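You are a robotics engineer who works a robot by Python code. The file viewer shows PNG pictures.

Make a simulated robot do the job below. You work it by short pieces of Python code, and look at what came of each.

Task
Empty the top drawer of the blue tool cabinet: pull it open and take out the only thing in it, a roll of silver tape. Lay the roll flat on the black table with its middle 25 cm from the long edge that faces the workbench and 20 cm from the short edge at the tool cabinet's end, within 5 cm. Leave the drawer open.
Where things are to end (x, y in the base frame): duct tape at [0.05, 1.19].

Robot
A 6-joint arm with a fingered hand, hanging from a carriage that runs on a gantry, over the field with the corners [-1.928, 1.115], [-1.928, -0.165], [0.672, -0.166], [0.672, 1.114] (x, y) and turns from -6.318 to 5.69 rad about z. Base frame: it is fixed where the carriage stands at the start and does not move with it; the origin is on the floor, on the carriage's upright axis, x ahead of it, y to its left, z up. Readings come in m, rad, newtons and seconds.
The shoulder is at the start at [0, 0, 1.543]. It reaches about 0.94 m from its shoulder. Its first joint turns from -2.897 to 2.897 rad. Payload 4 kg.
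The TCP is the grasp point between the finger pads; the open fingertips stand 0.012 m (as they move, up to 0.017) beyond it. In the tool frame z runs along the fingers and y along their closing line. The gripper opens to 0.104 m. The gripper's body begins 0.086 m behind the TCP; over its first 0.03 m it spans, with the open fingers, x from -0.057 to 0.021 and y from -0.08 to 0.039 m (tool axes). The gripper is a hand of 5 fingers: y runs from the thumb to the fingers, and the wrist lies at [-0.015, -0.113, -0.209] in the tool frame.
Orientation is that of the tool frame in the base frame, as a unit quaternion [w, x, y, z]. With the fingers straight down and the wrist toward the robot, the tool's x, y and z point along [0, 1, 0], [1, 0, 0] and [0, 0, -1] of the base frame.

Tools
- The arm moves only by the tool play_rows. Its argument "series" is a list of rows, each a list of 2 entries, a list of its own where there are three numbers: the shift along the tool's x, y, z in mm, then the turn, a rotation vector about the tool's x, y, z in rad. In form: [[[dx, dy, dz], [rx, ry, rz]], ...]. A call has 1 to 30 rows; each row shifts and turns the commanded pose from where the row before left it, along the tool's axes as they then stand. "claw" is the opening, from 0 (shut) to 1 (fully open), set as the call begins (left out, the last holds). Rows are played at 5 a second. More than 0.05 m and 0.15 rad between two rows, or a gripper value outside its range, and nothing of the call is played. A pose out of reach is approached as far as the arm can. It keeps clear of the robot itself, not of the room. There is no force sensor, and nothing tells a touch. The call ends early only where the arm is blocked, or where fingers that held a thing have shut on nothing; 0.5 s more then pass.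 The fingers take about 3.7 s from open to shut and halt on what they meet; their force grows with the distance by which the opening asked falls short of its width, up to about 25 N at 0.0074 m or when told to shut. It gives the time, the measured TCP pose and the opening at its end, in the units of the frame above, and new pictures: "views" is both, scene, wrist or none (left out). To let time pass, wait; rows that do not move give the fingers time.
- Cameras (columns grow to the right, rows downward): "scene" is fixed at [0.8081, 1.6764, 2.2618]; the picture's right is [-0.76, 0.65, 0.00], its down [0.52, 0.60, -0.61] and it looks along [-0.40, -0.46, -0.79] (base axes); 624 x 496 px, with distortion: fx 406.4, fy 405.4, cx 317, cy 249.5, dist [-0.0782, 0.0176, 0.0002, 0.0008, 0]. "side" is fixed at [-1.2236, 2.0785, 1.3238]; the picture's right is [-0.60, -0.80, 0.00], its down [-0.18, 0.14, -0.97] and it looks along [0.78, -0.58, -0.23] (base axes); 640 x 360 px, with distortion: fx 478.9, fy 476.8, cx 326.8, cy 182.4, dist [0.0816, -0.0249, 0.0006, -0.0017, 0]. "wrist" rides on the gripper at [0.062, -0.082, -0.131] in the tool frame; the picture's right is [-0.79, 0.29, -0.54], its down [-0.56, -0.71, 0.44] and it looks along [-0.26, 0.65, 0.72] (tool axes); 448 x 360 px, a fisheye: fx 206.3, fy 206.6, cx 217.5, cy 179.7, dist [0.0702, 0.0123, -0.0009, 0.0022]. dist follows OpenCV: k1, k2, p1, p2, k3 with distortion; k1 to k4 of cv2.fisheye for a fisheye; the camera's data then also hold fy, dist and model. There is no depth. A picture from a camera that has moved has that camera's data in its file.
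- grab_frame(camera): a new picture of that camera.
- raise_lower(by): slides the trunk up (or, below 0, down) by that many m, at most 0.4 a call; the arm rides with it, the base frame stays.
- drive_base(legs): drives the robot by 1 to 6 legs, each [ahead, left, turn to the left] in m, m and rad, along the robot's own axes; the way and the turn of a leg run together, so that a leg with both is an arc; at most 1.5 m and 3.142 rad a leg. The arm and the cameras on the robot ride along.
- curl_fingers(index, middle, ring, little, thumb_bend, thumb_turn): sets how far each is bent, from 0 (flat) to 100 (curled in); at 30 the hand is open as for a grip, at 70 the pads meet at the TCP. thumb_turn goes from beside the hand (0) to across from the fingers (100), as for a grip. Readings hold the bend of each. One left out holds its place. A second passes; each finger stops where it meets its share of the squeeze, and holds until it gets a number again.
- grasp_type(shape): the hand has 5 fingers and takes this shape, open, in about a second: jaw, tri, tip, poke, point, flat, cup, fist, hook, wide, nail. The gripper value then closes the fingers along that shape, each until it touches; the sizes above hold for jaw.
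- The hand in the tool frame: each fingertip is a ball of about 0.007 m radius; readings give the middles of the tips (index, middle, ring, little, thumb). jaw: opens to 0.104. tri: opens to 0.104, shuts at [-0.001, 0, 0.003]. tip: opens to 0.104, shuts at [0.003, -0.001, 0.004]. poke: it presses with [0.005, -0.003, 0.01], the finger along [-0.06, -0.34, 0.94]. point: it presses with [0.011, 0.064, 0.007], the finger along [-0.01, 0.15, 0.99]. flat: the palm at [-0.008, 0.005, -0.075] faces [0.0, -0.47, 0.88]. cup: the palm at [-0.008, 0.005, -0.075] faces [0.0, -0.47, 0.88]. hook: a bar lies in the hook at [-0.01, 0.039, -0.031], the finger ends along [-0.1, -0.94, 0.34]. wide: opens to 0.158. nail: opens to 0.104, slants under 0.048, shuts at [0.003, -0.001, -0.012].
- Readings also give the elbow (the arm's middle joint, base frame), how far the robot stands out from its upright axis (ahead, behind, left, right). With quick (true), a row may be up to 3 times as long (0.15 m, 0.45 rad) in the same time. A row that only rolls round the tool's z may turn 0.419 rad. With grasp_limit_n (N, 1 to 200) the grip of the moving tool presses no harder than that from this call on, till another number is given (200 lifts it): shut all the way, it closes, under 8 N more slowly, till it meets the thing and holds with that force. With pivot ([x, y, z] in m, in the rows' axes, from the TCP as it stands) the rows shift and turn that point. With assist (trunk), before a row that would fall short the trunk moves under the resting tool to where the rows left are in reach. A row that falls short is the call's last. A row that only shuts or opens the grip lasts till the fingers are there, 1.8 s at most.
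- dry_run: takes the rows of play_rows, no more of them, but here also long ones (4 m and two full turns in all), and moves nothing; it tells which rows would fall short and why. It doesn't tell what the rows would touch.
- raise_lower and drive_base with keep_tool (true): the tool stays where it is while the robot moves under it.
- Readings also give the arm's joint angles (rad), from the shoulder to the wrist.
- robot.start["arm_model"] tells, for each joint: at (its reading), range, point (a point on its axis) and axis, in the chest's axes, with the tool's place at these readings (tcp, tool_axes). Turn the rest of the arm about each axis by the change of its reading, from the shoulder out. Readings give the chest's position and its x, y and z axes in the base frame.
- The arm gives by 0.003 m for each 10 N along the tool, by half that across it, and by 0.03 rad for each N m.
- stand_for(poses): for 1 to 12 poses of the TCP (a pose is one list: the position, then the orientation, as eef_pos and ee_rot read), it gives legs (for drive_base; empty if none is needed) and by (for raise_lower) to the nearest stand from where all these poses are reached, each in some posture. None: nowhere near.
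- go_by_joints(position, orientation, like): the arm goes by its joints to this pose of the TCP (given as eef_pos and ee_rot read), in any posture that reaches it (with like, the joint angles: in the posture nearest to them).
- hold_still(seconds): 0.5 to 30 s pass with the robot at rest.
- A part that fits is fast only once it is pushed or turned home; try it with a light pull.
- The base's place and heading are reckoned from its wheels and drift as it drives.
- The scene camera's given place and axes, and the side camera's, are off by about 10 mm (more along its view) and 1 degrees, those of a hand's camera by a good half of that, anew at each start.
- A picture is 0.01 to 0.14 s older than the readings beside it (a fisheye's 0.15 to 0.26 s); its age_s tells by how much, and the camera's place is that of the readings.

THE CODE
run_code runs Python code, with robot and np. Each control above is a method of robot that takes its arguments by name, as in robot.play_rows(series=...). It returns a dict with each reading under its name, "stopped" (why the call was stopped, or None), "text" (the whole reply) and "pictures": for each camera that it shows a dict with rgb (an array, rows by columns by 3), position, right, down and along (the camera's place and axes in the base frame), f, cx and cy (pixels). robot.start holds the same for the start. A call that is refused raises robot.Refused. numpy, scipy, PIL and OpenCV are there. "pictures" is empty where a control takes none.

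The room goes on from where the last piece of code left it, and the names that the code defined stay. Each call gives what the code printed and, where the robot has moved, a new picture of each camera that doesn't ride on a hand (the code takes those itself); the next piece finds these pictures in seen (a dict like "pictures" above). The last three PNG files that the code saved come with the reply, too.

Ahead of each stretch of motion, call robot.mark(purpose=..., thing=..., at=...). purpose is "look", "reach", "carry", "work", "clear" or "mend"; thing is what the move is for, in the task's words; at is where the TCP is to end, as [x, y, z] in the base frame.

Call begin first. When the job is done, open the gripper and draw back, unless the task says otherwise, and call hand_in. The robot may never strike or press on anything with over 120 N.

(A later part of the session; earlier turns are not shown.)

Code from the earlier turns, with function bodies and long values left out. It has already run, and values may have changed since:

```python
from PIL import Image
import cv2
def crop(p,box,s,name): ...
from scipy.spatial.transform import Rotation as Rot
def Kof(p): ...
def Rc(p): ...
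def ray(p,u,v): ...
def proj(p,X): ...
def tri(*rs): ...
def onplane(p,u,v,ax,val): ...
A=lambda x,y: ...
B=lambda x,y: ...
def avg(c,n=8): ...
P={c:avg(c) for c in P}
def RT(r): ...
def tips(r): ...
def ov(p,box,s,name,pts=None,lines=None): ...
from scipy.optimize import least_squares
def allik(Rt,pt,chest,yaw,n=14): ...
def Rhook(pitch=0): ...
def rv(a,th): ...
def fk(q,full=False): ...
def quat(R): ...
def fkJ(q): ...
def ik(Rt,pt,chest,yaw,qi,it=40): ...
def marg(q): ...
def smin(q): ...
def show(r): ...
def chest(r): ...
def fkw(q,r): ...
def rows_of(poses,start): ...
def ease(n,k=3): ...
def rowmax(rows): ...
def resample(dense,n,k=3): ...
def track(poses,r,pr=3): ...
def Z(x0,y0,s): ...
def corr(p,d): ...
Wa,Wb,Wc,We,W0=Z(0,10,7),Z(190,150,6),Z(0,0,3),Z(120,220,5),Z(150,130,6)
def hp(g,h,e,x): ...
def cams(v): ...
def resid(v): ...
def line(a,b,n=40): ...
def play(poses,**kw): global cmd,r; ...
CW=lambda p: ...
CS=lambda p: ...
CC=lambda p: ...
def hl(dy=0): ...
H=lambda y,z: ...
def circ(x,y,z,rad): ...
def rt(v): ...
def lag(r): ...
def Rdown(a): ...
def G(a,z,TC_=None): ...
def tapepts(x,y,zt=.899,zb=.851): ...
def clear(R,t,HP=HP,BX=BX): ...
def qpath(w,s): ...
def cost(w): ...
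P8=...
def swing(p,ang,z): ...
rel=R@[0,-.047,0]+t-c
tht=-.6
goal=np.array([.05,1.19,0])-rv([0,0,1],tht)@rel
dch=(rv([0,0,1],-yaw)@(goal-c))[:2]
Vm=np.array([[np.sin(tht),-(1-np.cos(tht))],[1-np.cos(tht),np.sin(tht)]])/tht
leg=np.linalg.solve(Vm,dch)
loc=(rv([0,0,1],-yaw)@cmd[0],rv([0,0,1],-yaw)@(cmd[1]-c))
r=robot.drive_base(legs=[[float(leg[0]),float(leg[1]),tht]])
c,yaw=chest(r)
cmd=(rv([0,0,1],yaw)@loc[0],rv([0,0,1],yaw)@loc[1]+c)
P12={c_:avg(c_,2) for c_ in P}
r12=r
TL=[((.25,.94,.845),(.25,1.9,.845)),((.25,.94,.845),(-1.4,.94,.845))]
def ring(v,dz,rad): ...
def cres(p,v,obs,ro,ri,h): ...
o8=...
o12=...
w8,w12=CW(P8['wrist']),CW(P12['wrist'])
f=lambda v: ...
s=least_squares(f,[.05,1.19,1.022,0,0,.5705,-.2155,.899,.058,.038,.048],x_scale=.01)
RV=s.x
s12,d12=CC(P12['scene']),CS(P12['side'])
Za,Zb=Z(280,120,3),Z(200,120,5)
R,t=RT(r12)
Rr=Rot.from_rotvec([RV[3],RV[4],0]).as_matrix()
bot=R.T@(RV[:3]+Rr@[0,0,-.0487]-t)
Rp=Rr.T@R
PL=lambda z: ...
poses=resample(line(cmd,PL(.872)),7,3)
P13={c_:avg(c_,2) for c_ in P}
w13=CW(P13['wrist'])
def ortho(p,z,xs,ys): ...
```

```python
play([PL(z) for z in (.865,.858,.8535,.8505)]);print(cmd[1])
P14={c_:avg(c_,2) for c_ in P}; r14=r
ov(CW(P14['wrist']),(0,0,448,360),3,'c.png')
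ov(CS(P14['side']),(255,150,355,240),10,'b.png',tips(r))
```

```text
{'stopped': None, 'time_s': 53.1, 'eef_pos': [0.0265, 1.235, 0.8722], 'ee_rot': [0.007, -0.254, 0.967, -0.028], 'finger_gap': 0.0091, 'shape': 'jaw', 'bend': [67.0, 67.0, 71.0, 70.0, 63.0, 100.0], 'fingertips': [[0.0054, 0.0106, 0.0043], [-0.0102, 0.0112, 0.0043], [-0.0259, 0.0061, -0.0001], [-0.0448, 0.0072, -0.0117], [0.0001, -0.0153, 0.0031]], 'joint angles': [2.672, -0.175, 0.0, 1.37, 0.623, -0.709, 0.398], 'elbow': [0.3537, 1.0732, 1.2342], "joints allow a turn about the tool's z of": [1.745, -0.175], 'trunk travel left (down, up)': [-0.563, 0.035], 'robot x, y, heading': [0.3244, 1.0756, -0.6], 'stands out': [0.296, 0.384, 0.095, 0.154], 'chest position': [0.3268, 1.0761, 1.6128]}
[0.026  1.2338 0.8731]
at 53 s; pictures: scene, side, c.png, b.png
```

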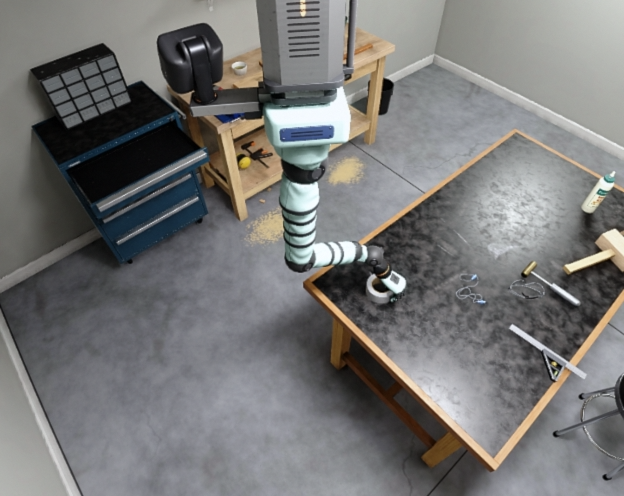

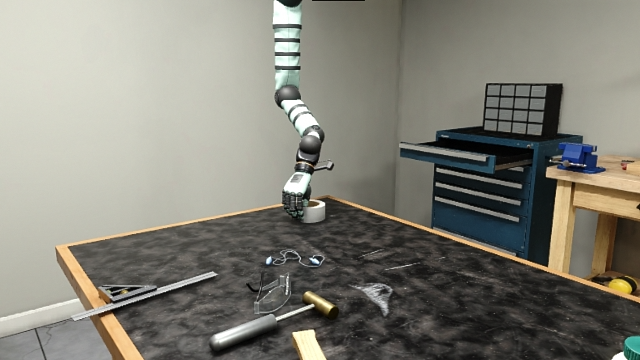

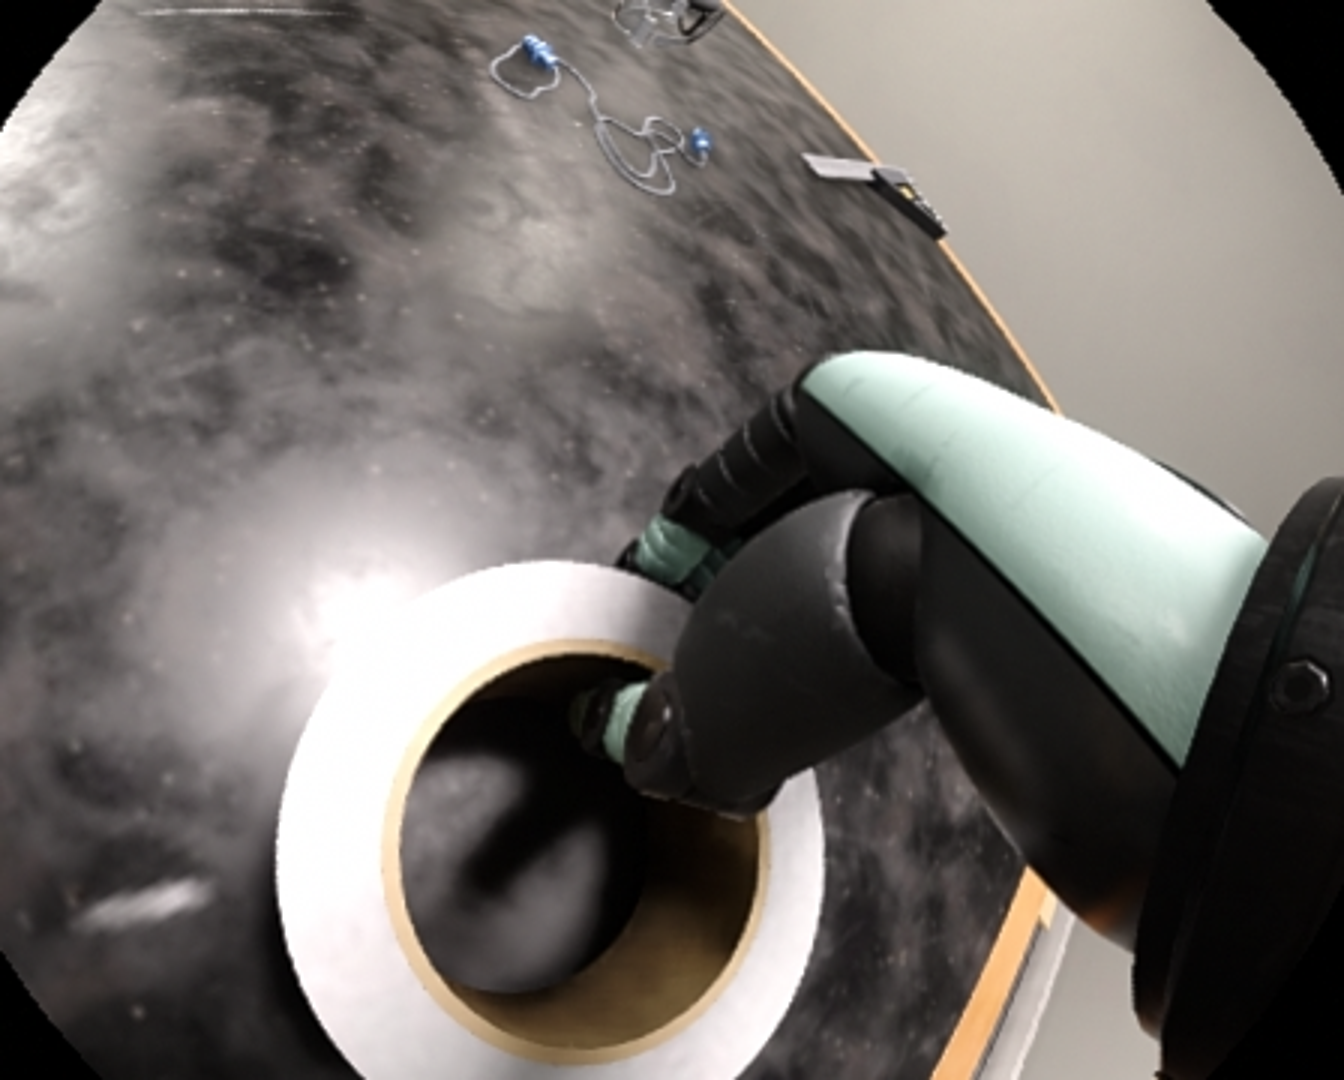

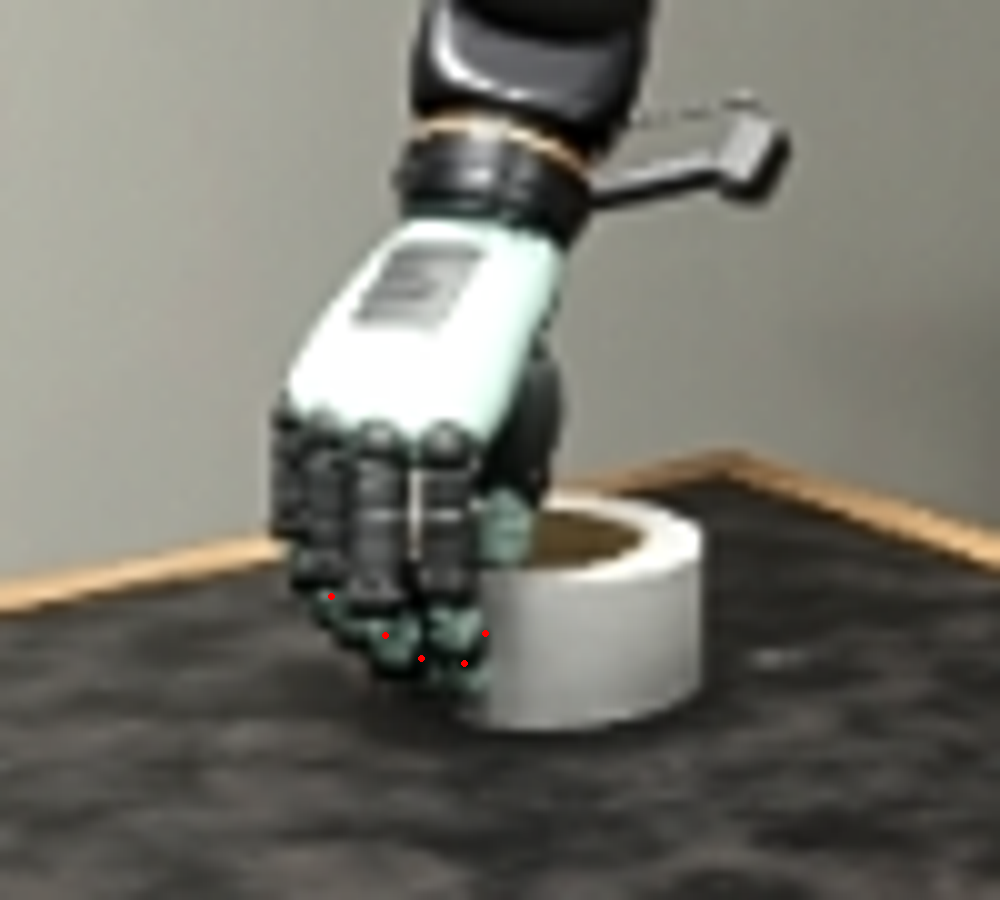

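```python
play([PL(.8475)]);print(cmd[1])
P15={c_:avg(c_,2) for c_ in P}; r15=r
def edge(p):
    g=p['wrist']['rgb'].astype(float).mean(2)[283:293,86:100].mean(0);g=(g-g[:2].mean())/(g[-2:].mean()-g[:2].mean());return 100-g.sum()
print([round(edge(p),2) for p in (P12,P13,P14,P15)])
ov(CW(P15['wrist']),(0,0,448,360),3,'c.png')
ov(CS(P15['side']),(255,150,355,240),10,'b.png',tips(r))
```

```text
{'stopped': None, 'time_s': 53.6, 'eef_pos': [0.0279, 1.2328, 0.8698], 'ee_rot': [0.006, -0.254, 0.967, -0.028], 'finger_gap': 0.0095, 'shape': 'jaw', 'bend': [68.0, 67.0, 71.0, 70.0, 63.0, 100.0], 'fingertips': [[0.0054, 0.0106, 0.0043], [-0.0102, 0.0112, 0.0043], [-0.0259, 0.0061, -0.0001], [-0.0448, 0.0072, -0.0117], [-0.0005, -0.0155, 0.0038]], 'joint angles': [2.676, -0.175, 0.0, 1.363, 0.62, -0.703, 0.403], 'elbow': [0.3534, 1.0704, 1.2371], "joints allow a turn about the tool's z of": [1.745, -0.175], 'trunk travel left (down, up)': [-0.563, 0.035], 'robot x, y, heading': [0.3244, 1.0756, -0.6], 'stands out': [0.296, 0.384, 0.095, 0.153], 'chest position': [0.3269, 1.0761, 1.613]}
[0.026  1.2338 0.8701]
[np.float64(94.09), np.float64(92.18), np.float64(92.38), np.float64(93.7)]
at 54 s; pictures: scene, side, c.png, b.png
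```

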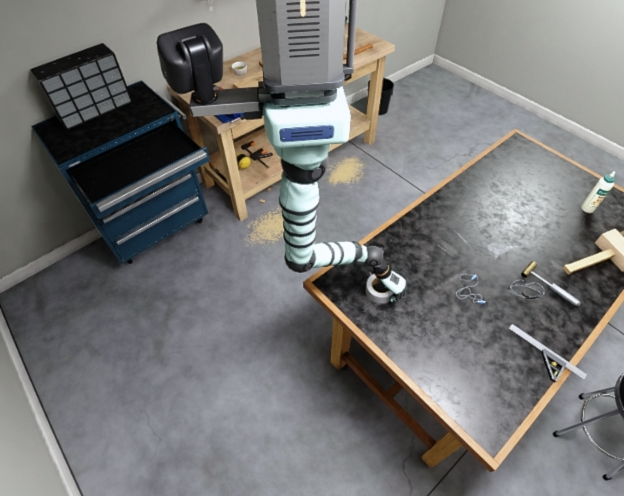

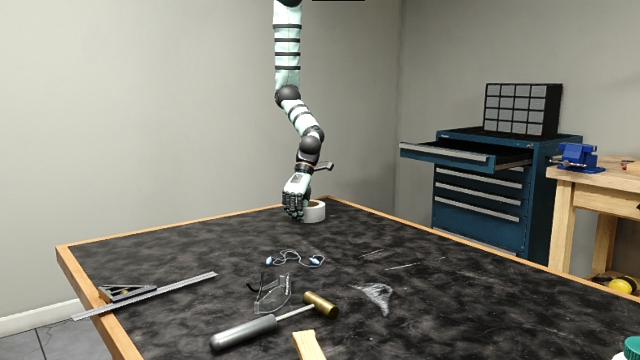

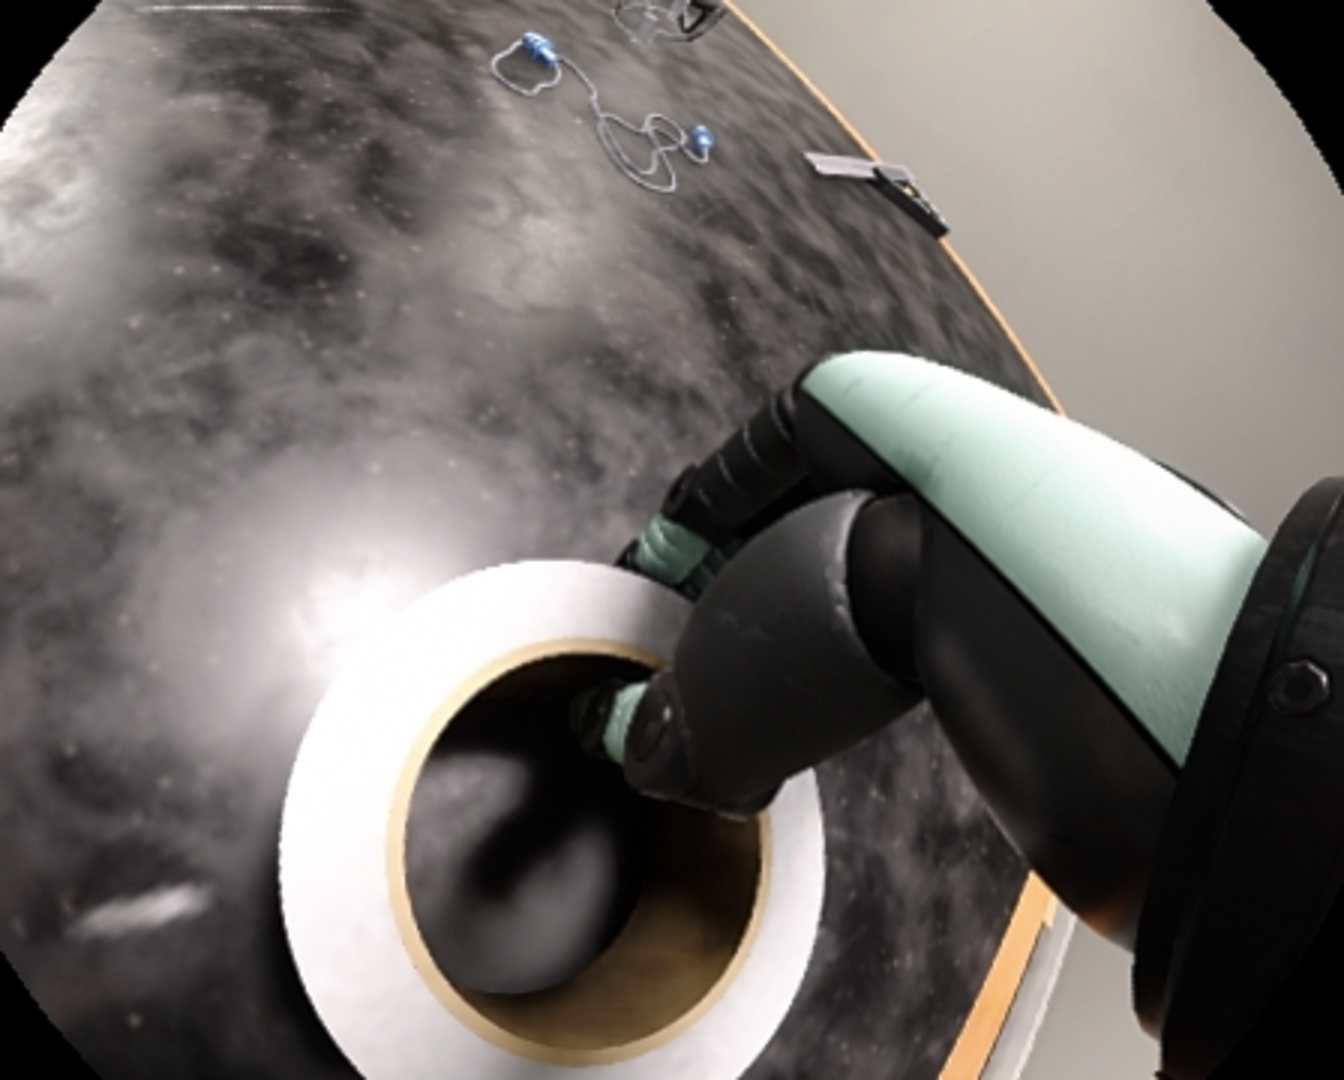

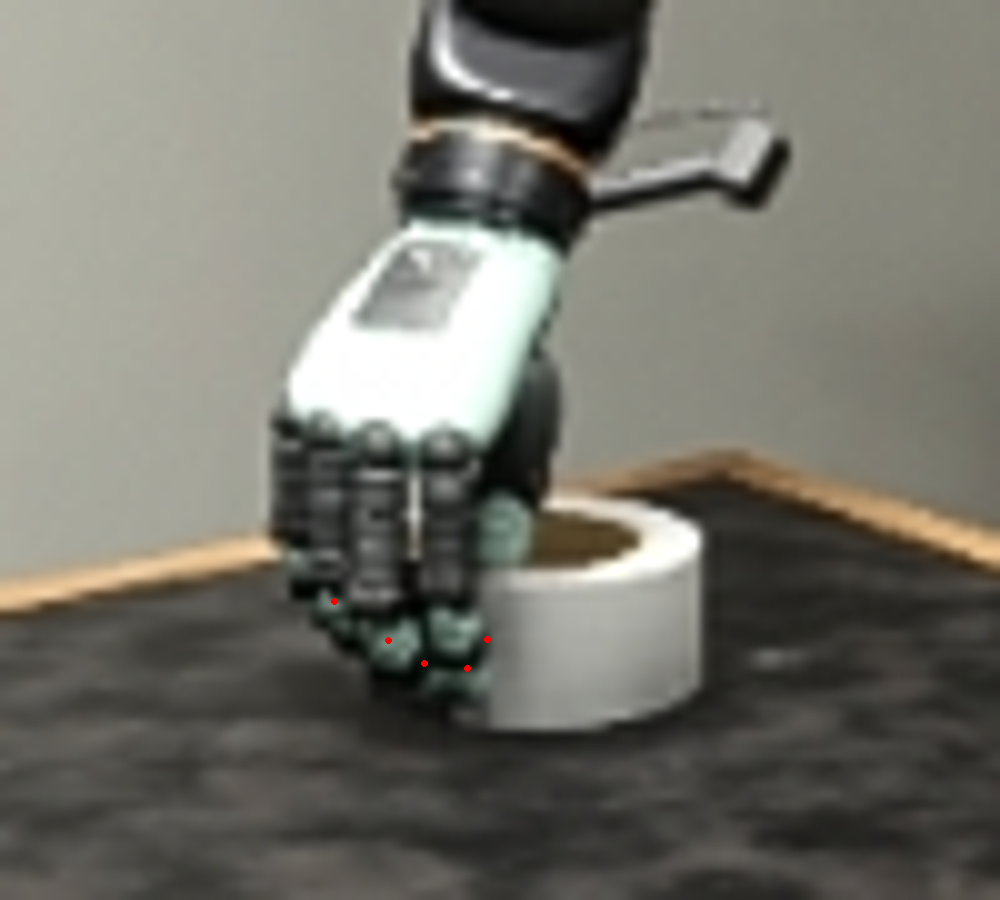

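```python
end=(Rdown(np.arctan2(Rp[1,1],Rp[0,1])),cmd[1]+[0,0,.165])
poses=resample(line(cmd,end),9,3);tk=track(poses,r,0);d=robot.dry_run(series=rows_of(poses,cmd))['text'];print(tk,d)
assert d.startswith('every')
robot.mark(purpose='clear',thing='roll of silver tape',at=end[1].round(3).tolist())
play([cmd],claw=.5)
assert r['finger_gap']>.04
play(poses,claw=1)
P16={c_:avg(c_,3) for c_ in P}; r16=r
ov(CW(P16['wrist']),(0,0,448,360),3,'c.png',tapepts(.05,1.19,.899,.85),TL)
ov(CC(P16['scene']),(280,200,480,380),5,'a.png',tapepts(.05,1.19,.899,.85)[::2])
df=np.abs(P16['scene']['rgb'].astype(int)-P['scene']['rgb']).clip(0,85)*3
Image.fromarray(df.astype(np.uint8)).resize((1248,992)).save('b.png')
```

```text
(np.float64(3.0138199503516238e-05), np.float64(0.12925565731021305), np.float64(0.141457100330044), np.float64(0.05633592827215309)) every row is in reach
fingertips at the last pose, as now bent (base frame): [[0.017, 1.239, 1.029], [0.031, 1.247, 1.029], [0.048, 1.251, 1.033], [0.064, 1.261, 1.045], [0.036, 1.219, 1.03]]
{'stopped': None, 'time_s': 55.4, 'eef_pos': [0.0278, 1.2335, 0.8687], 'ee_rot': [0.006, -0.254, 0.967, -0.028], 'finger_gap': 0.0507, 'shape': 'jaw', 'bend': [50.0, 50.0, 50.0, 50.0, 51.0, 100.0], 'fingertips': [[0.008, 0.0333, 0.0043], [-0.0104, 0.0332, 0.0037], [-0.0295, 0.0329, 0.0002], [-0.0505, 0.0339, -0.012], [-0.0003, -0.0342, 0.0033]], 'joint angles': [2.674, -0.175, 0.0, 1.358, 0.618, -0.7, 0.408], 'elbow': [0.3534, 1.0704, 1.2371], "joints allow a turn about the tool's z of": [1.745, -0.175], 'trunk travel left (down, up)': [-0.563, 0.035], 'robot x, y, heading': [0.3244, 1.0756, -0.6], 'stands out': [0.296, 0.397, 0.095, 0.153], 'chest position': [0.3268, 1.0761, 1.6128]}
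{'stopped': None, 'time_s': 57.7, 'eef_pos': [0.0274, 1.2323, 1.0337], 'ee_rot': [-0.001, -0.253, 0.967, -0.001], 'finger_gap': 0.0988, 'shape': 'jaw', 'bend': [30.0, 30.0, 30.0, 30.0, 33.0, 98.0], 'fingertips': [[0.0111, 0.0582, 0.0036], [-0.0096, 0.0591, 0.0045], [-0.0311, 0.0598, 0.0002], [-0.0547, 0.0551, -0.0187], [0.0003, -0.0592, 0.0022]], 'joint angles': [2.501, -0.211, 0.0, 1.943, 1.307, -0.984, -0.258], 'elbow': [0.3685, 1.0743, 1.2366], "joints allow a turn about the tool's z of": [0.0, -0.175], 'trunk travel left (down, up)': [-0.563, 0.035], 'robot x, y, heading': [0.3244, 1.0756, -0.6], 'stands out': [0.296, 0.403, 0.099, 0.18], 'chest position': [0.3268, 1.0761, 1.6128]}
at 58 s; pictures: scene, side, c.png, a.png, b.png
```

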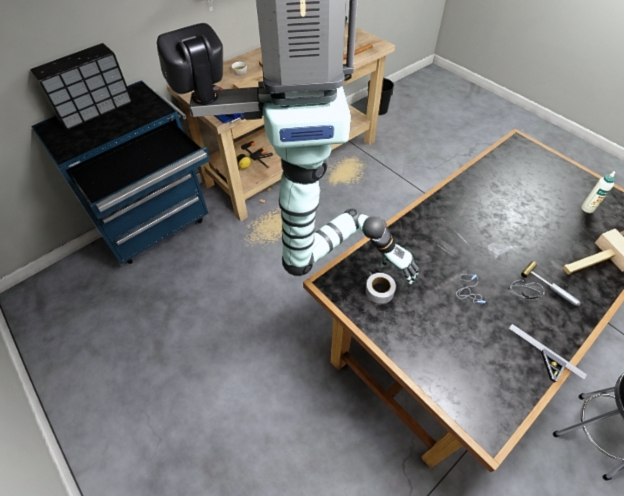

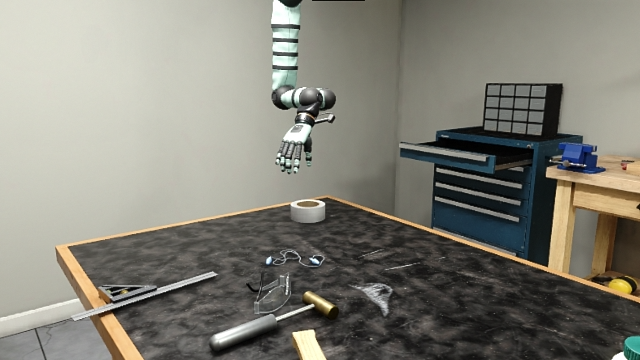

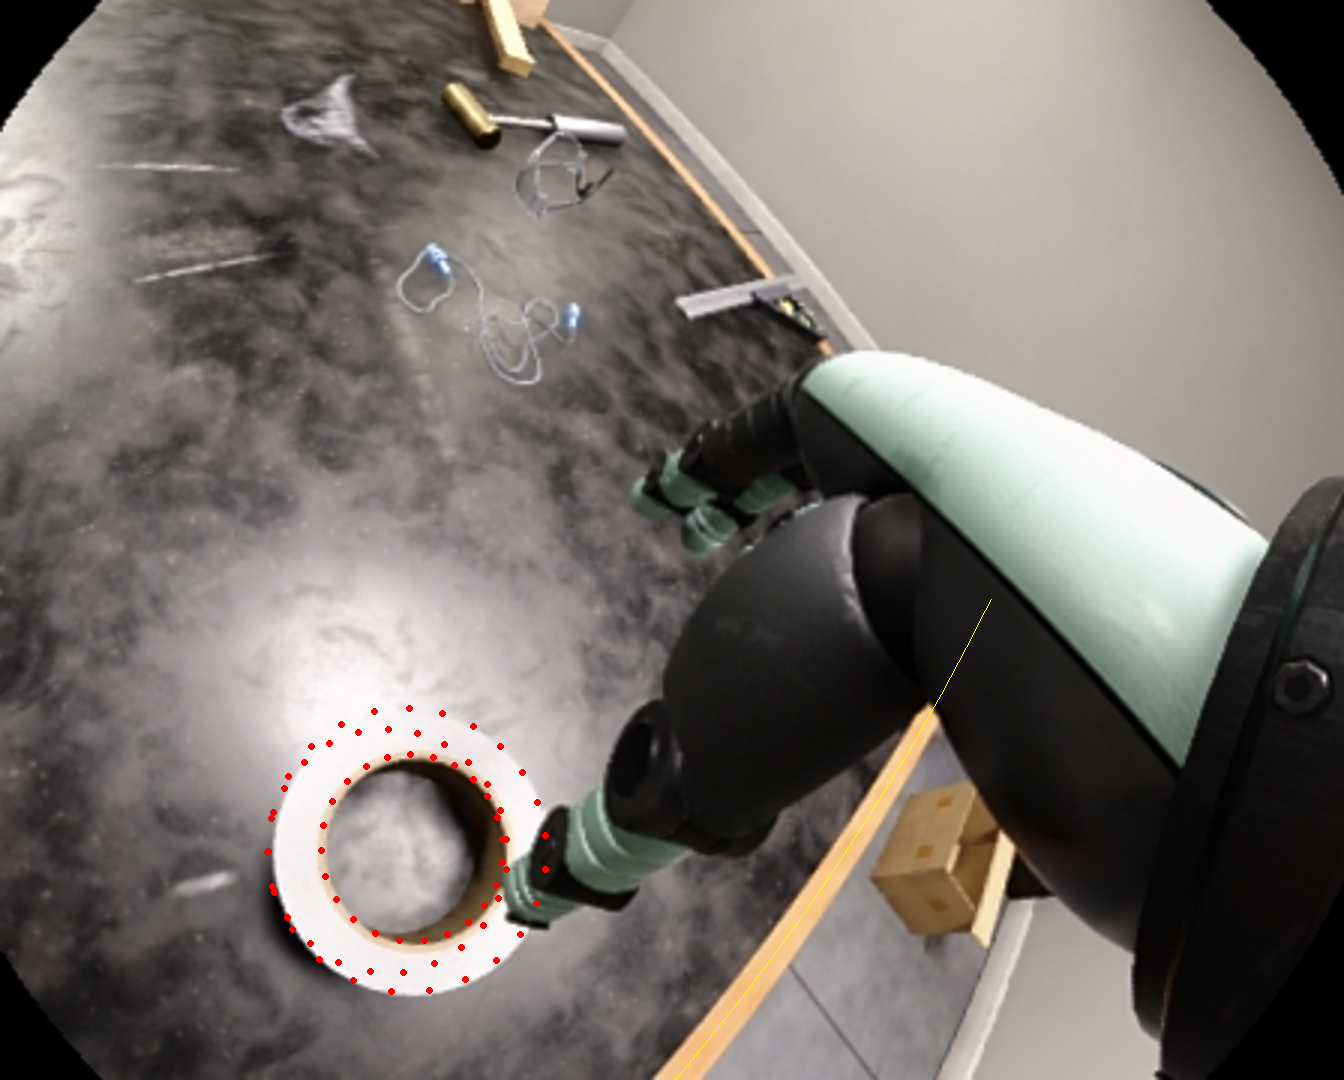

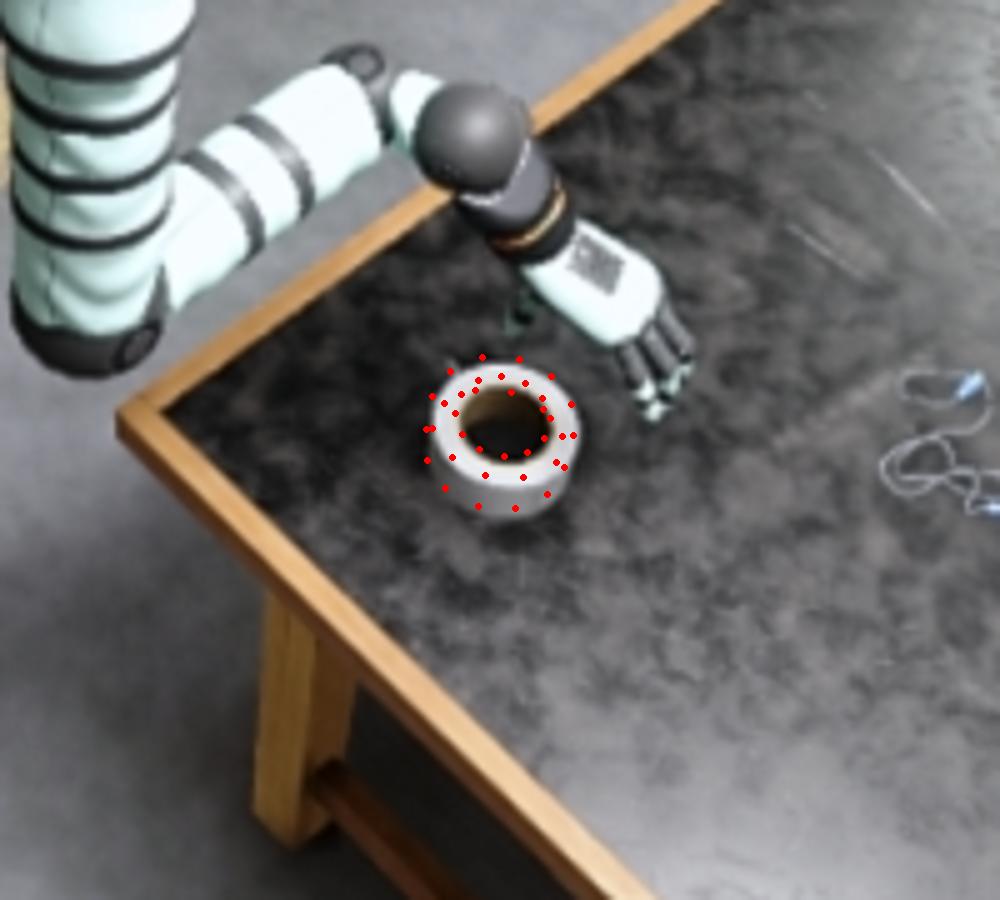

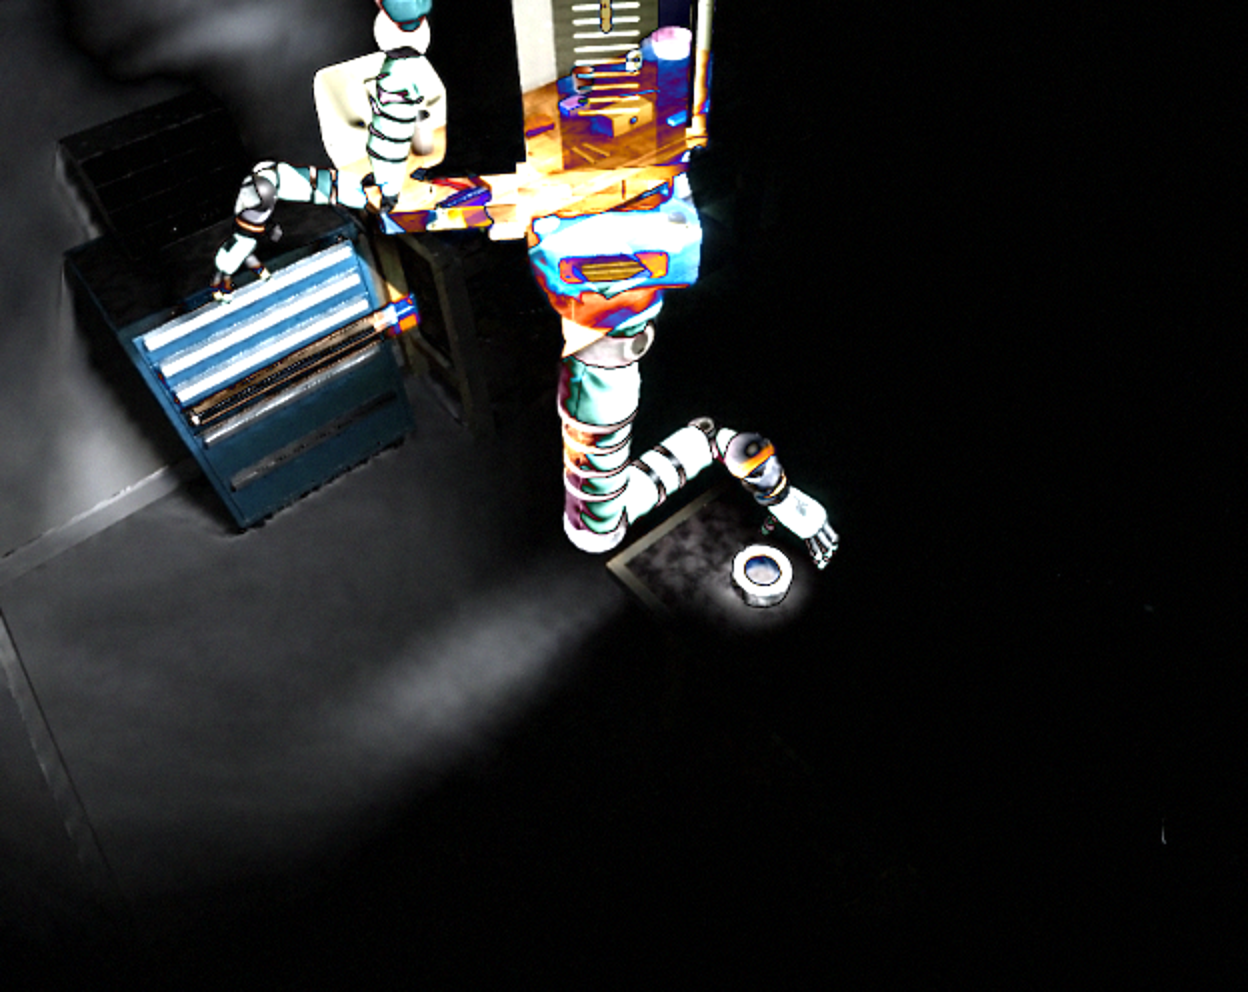

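```python
sc=CC(P16['scene']);ctr=onplane(sc,*Z(280,200,5)(506,424),2,.899)[:2]
k0=onplane(sc,*Z(290,260,14)(183,312),2,.85)[:2];k1=onplane(sc,*Za(705,28),2,.85)[:2];k2=onplane(sc,*Za(650,1046),2,.85)[:2]
dist=lambda a,b:abs((b-a)[0]*(ctr-a)[1]-(b-a)[1]*(ctr-a)[0])/np.linalg.norm(b-a)
print(ctr,'long edge',dist(k0,k1),'short edge',dist(k0,k2))
```

```text
[0.0534 1.1968] long edge 0.23906745751093877 short edge 0.20591558279092
at 58 s; pictures: none, as the robot has not moved
```

Request:
hand_in()

```text
Handed in.
```

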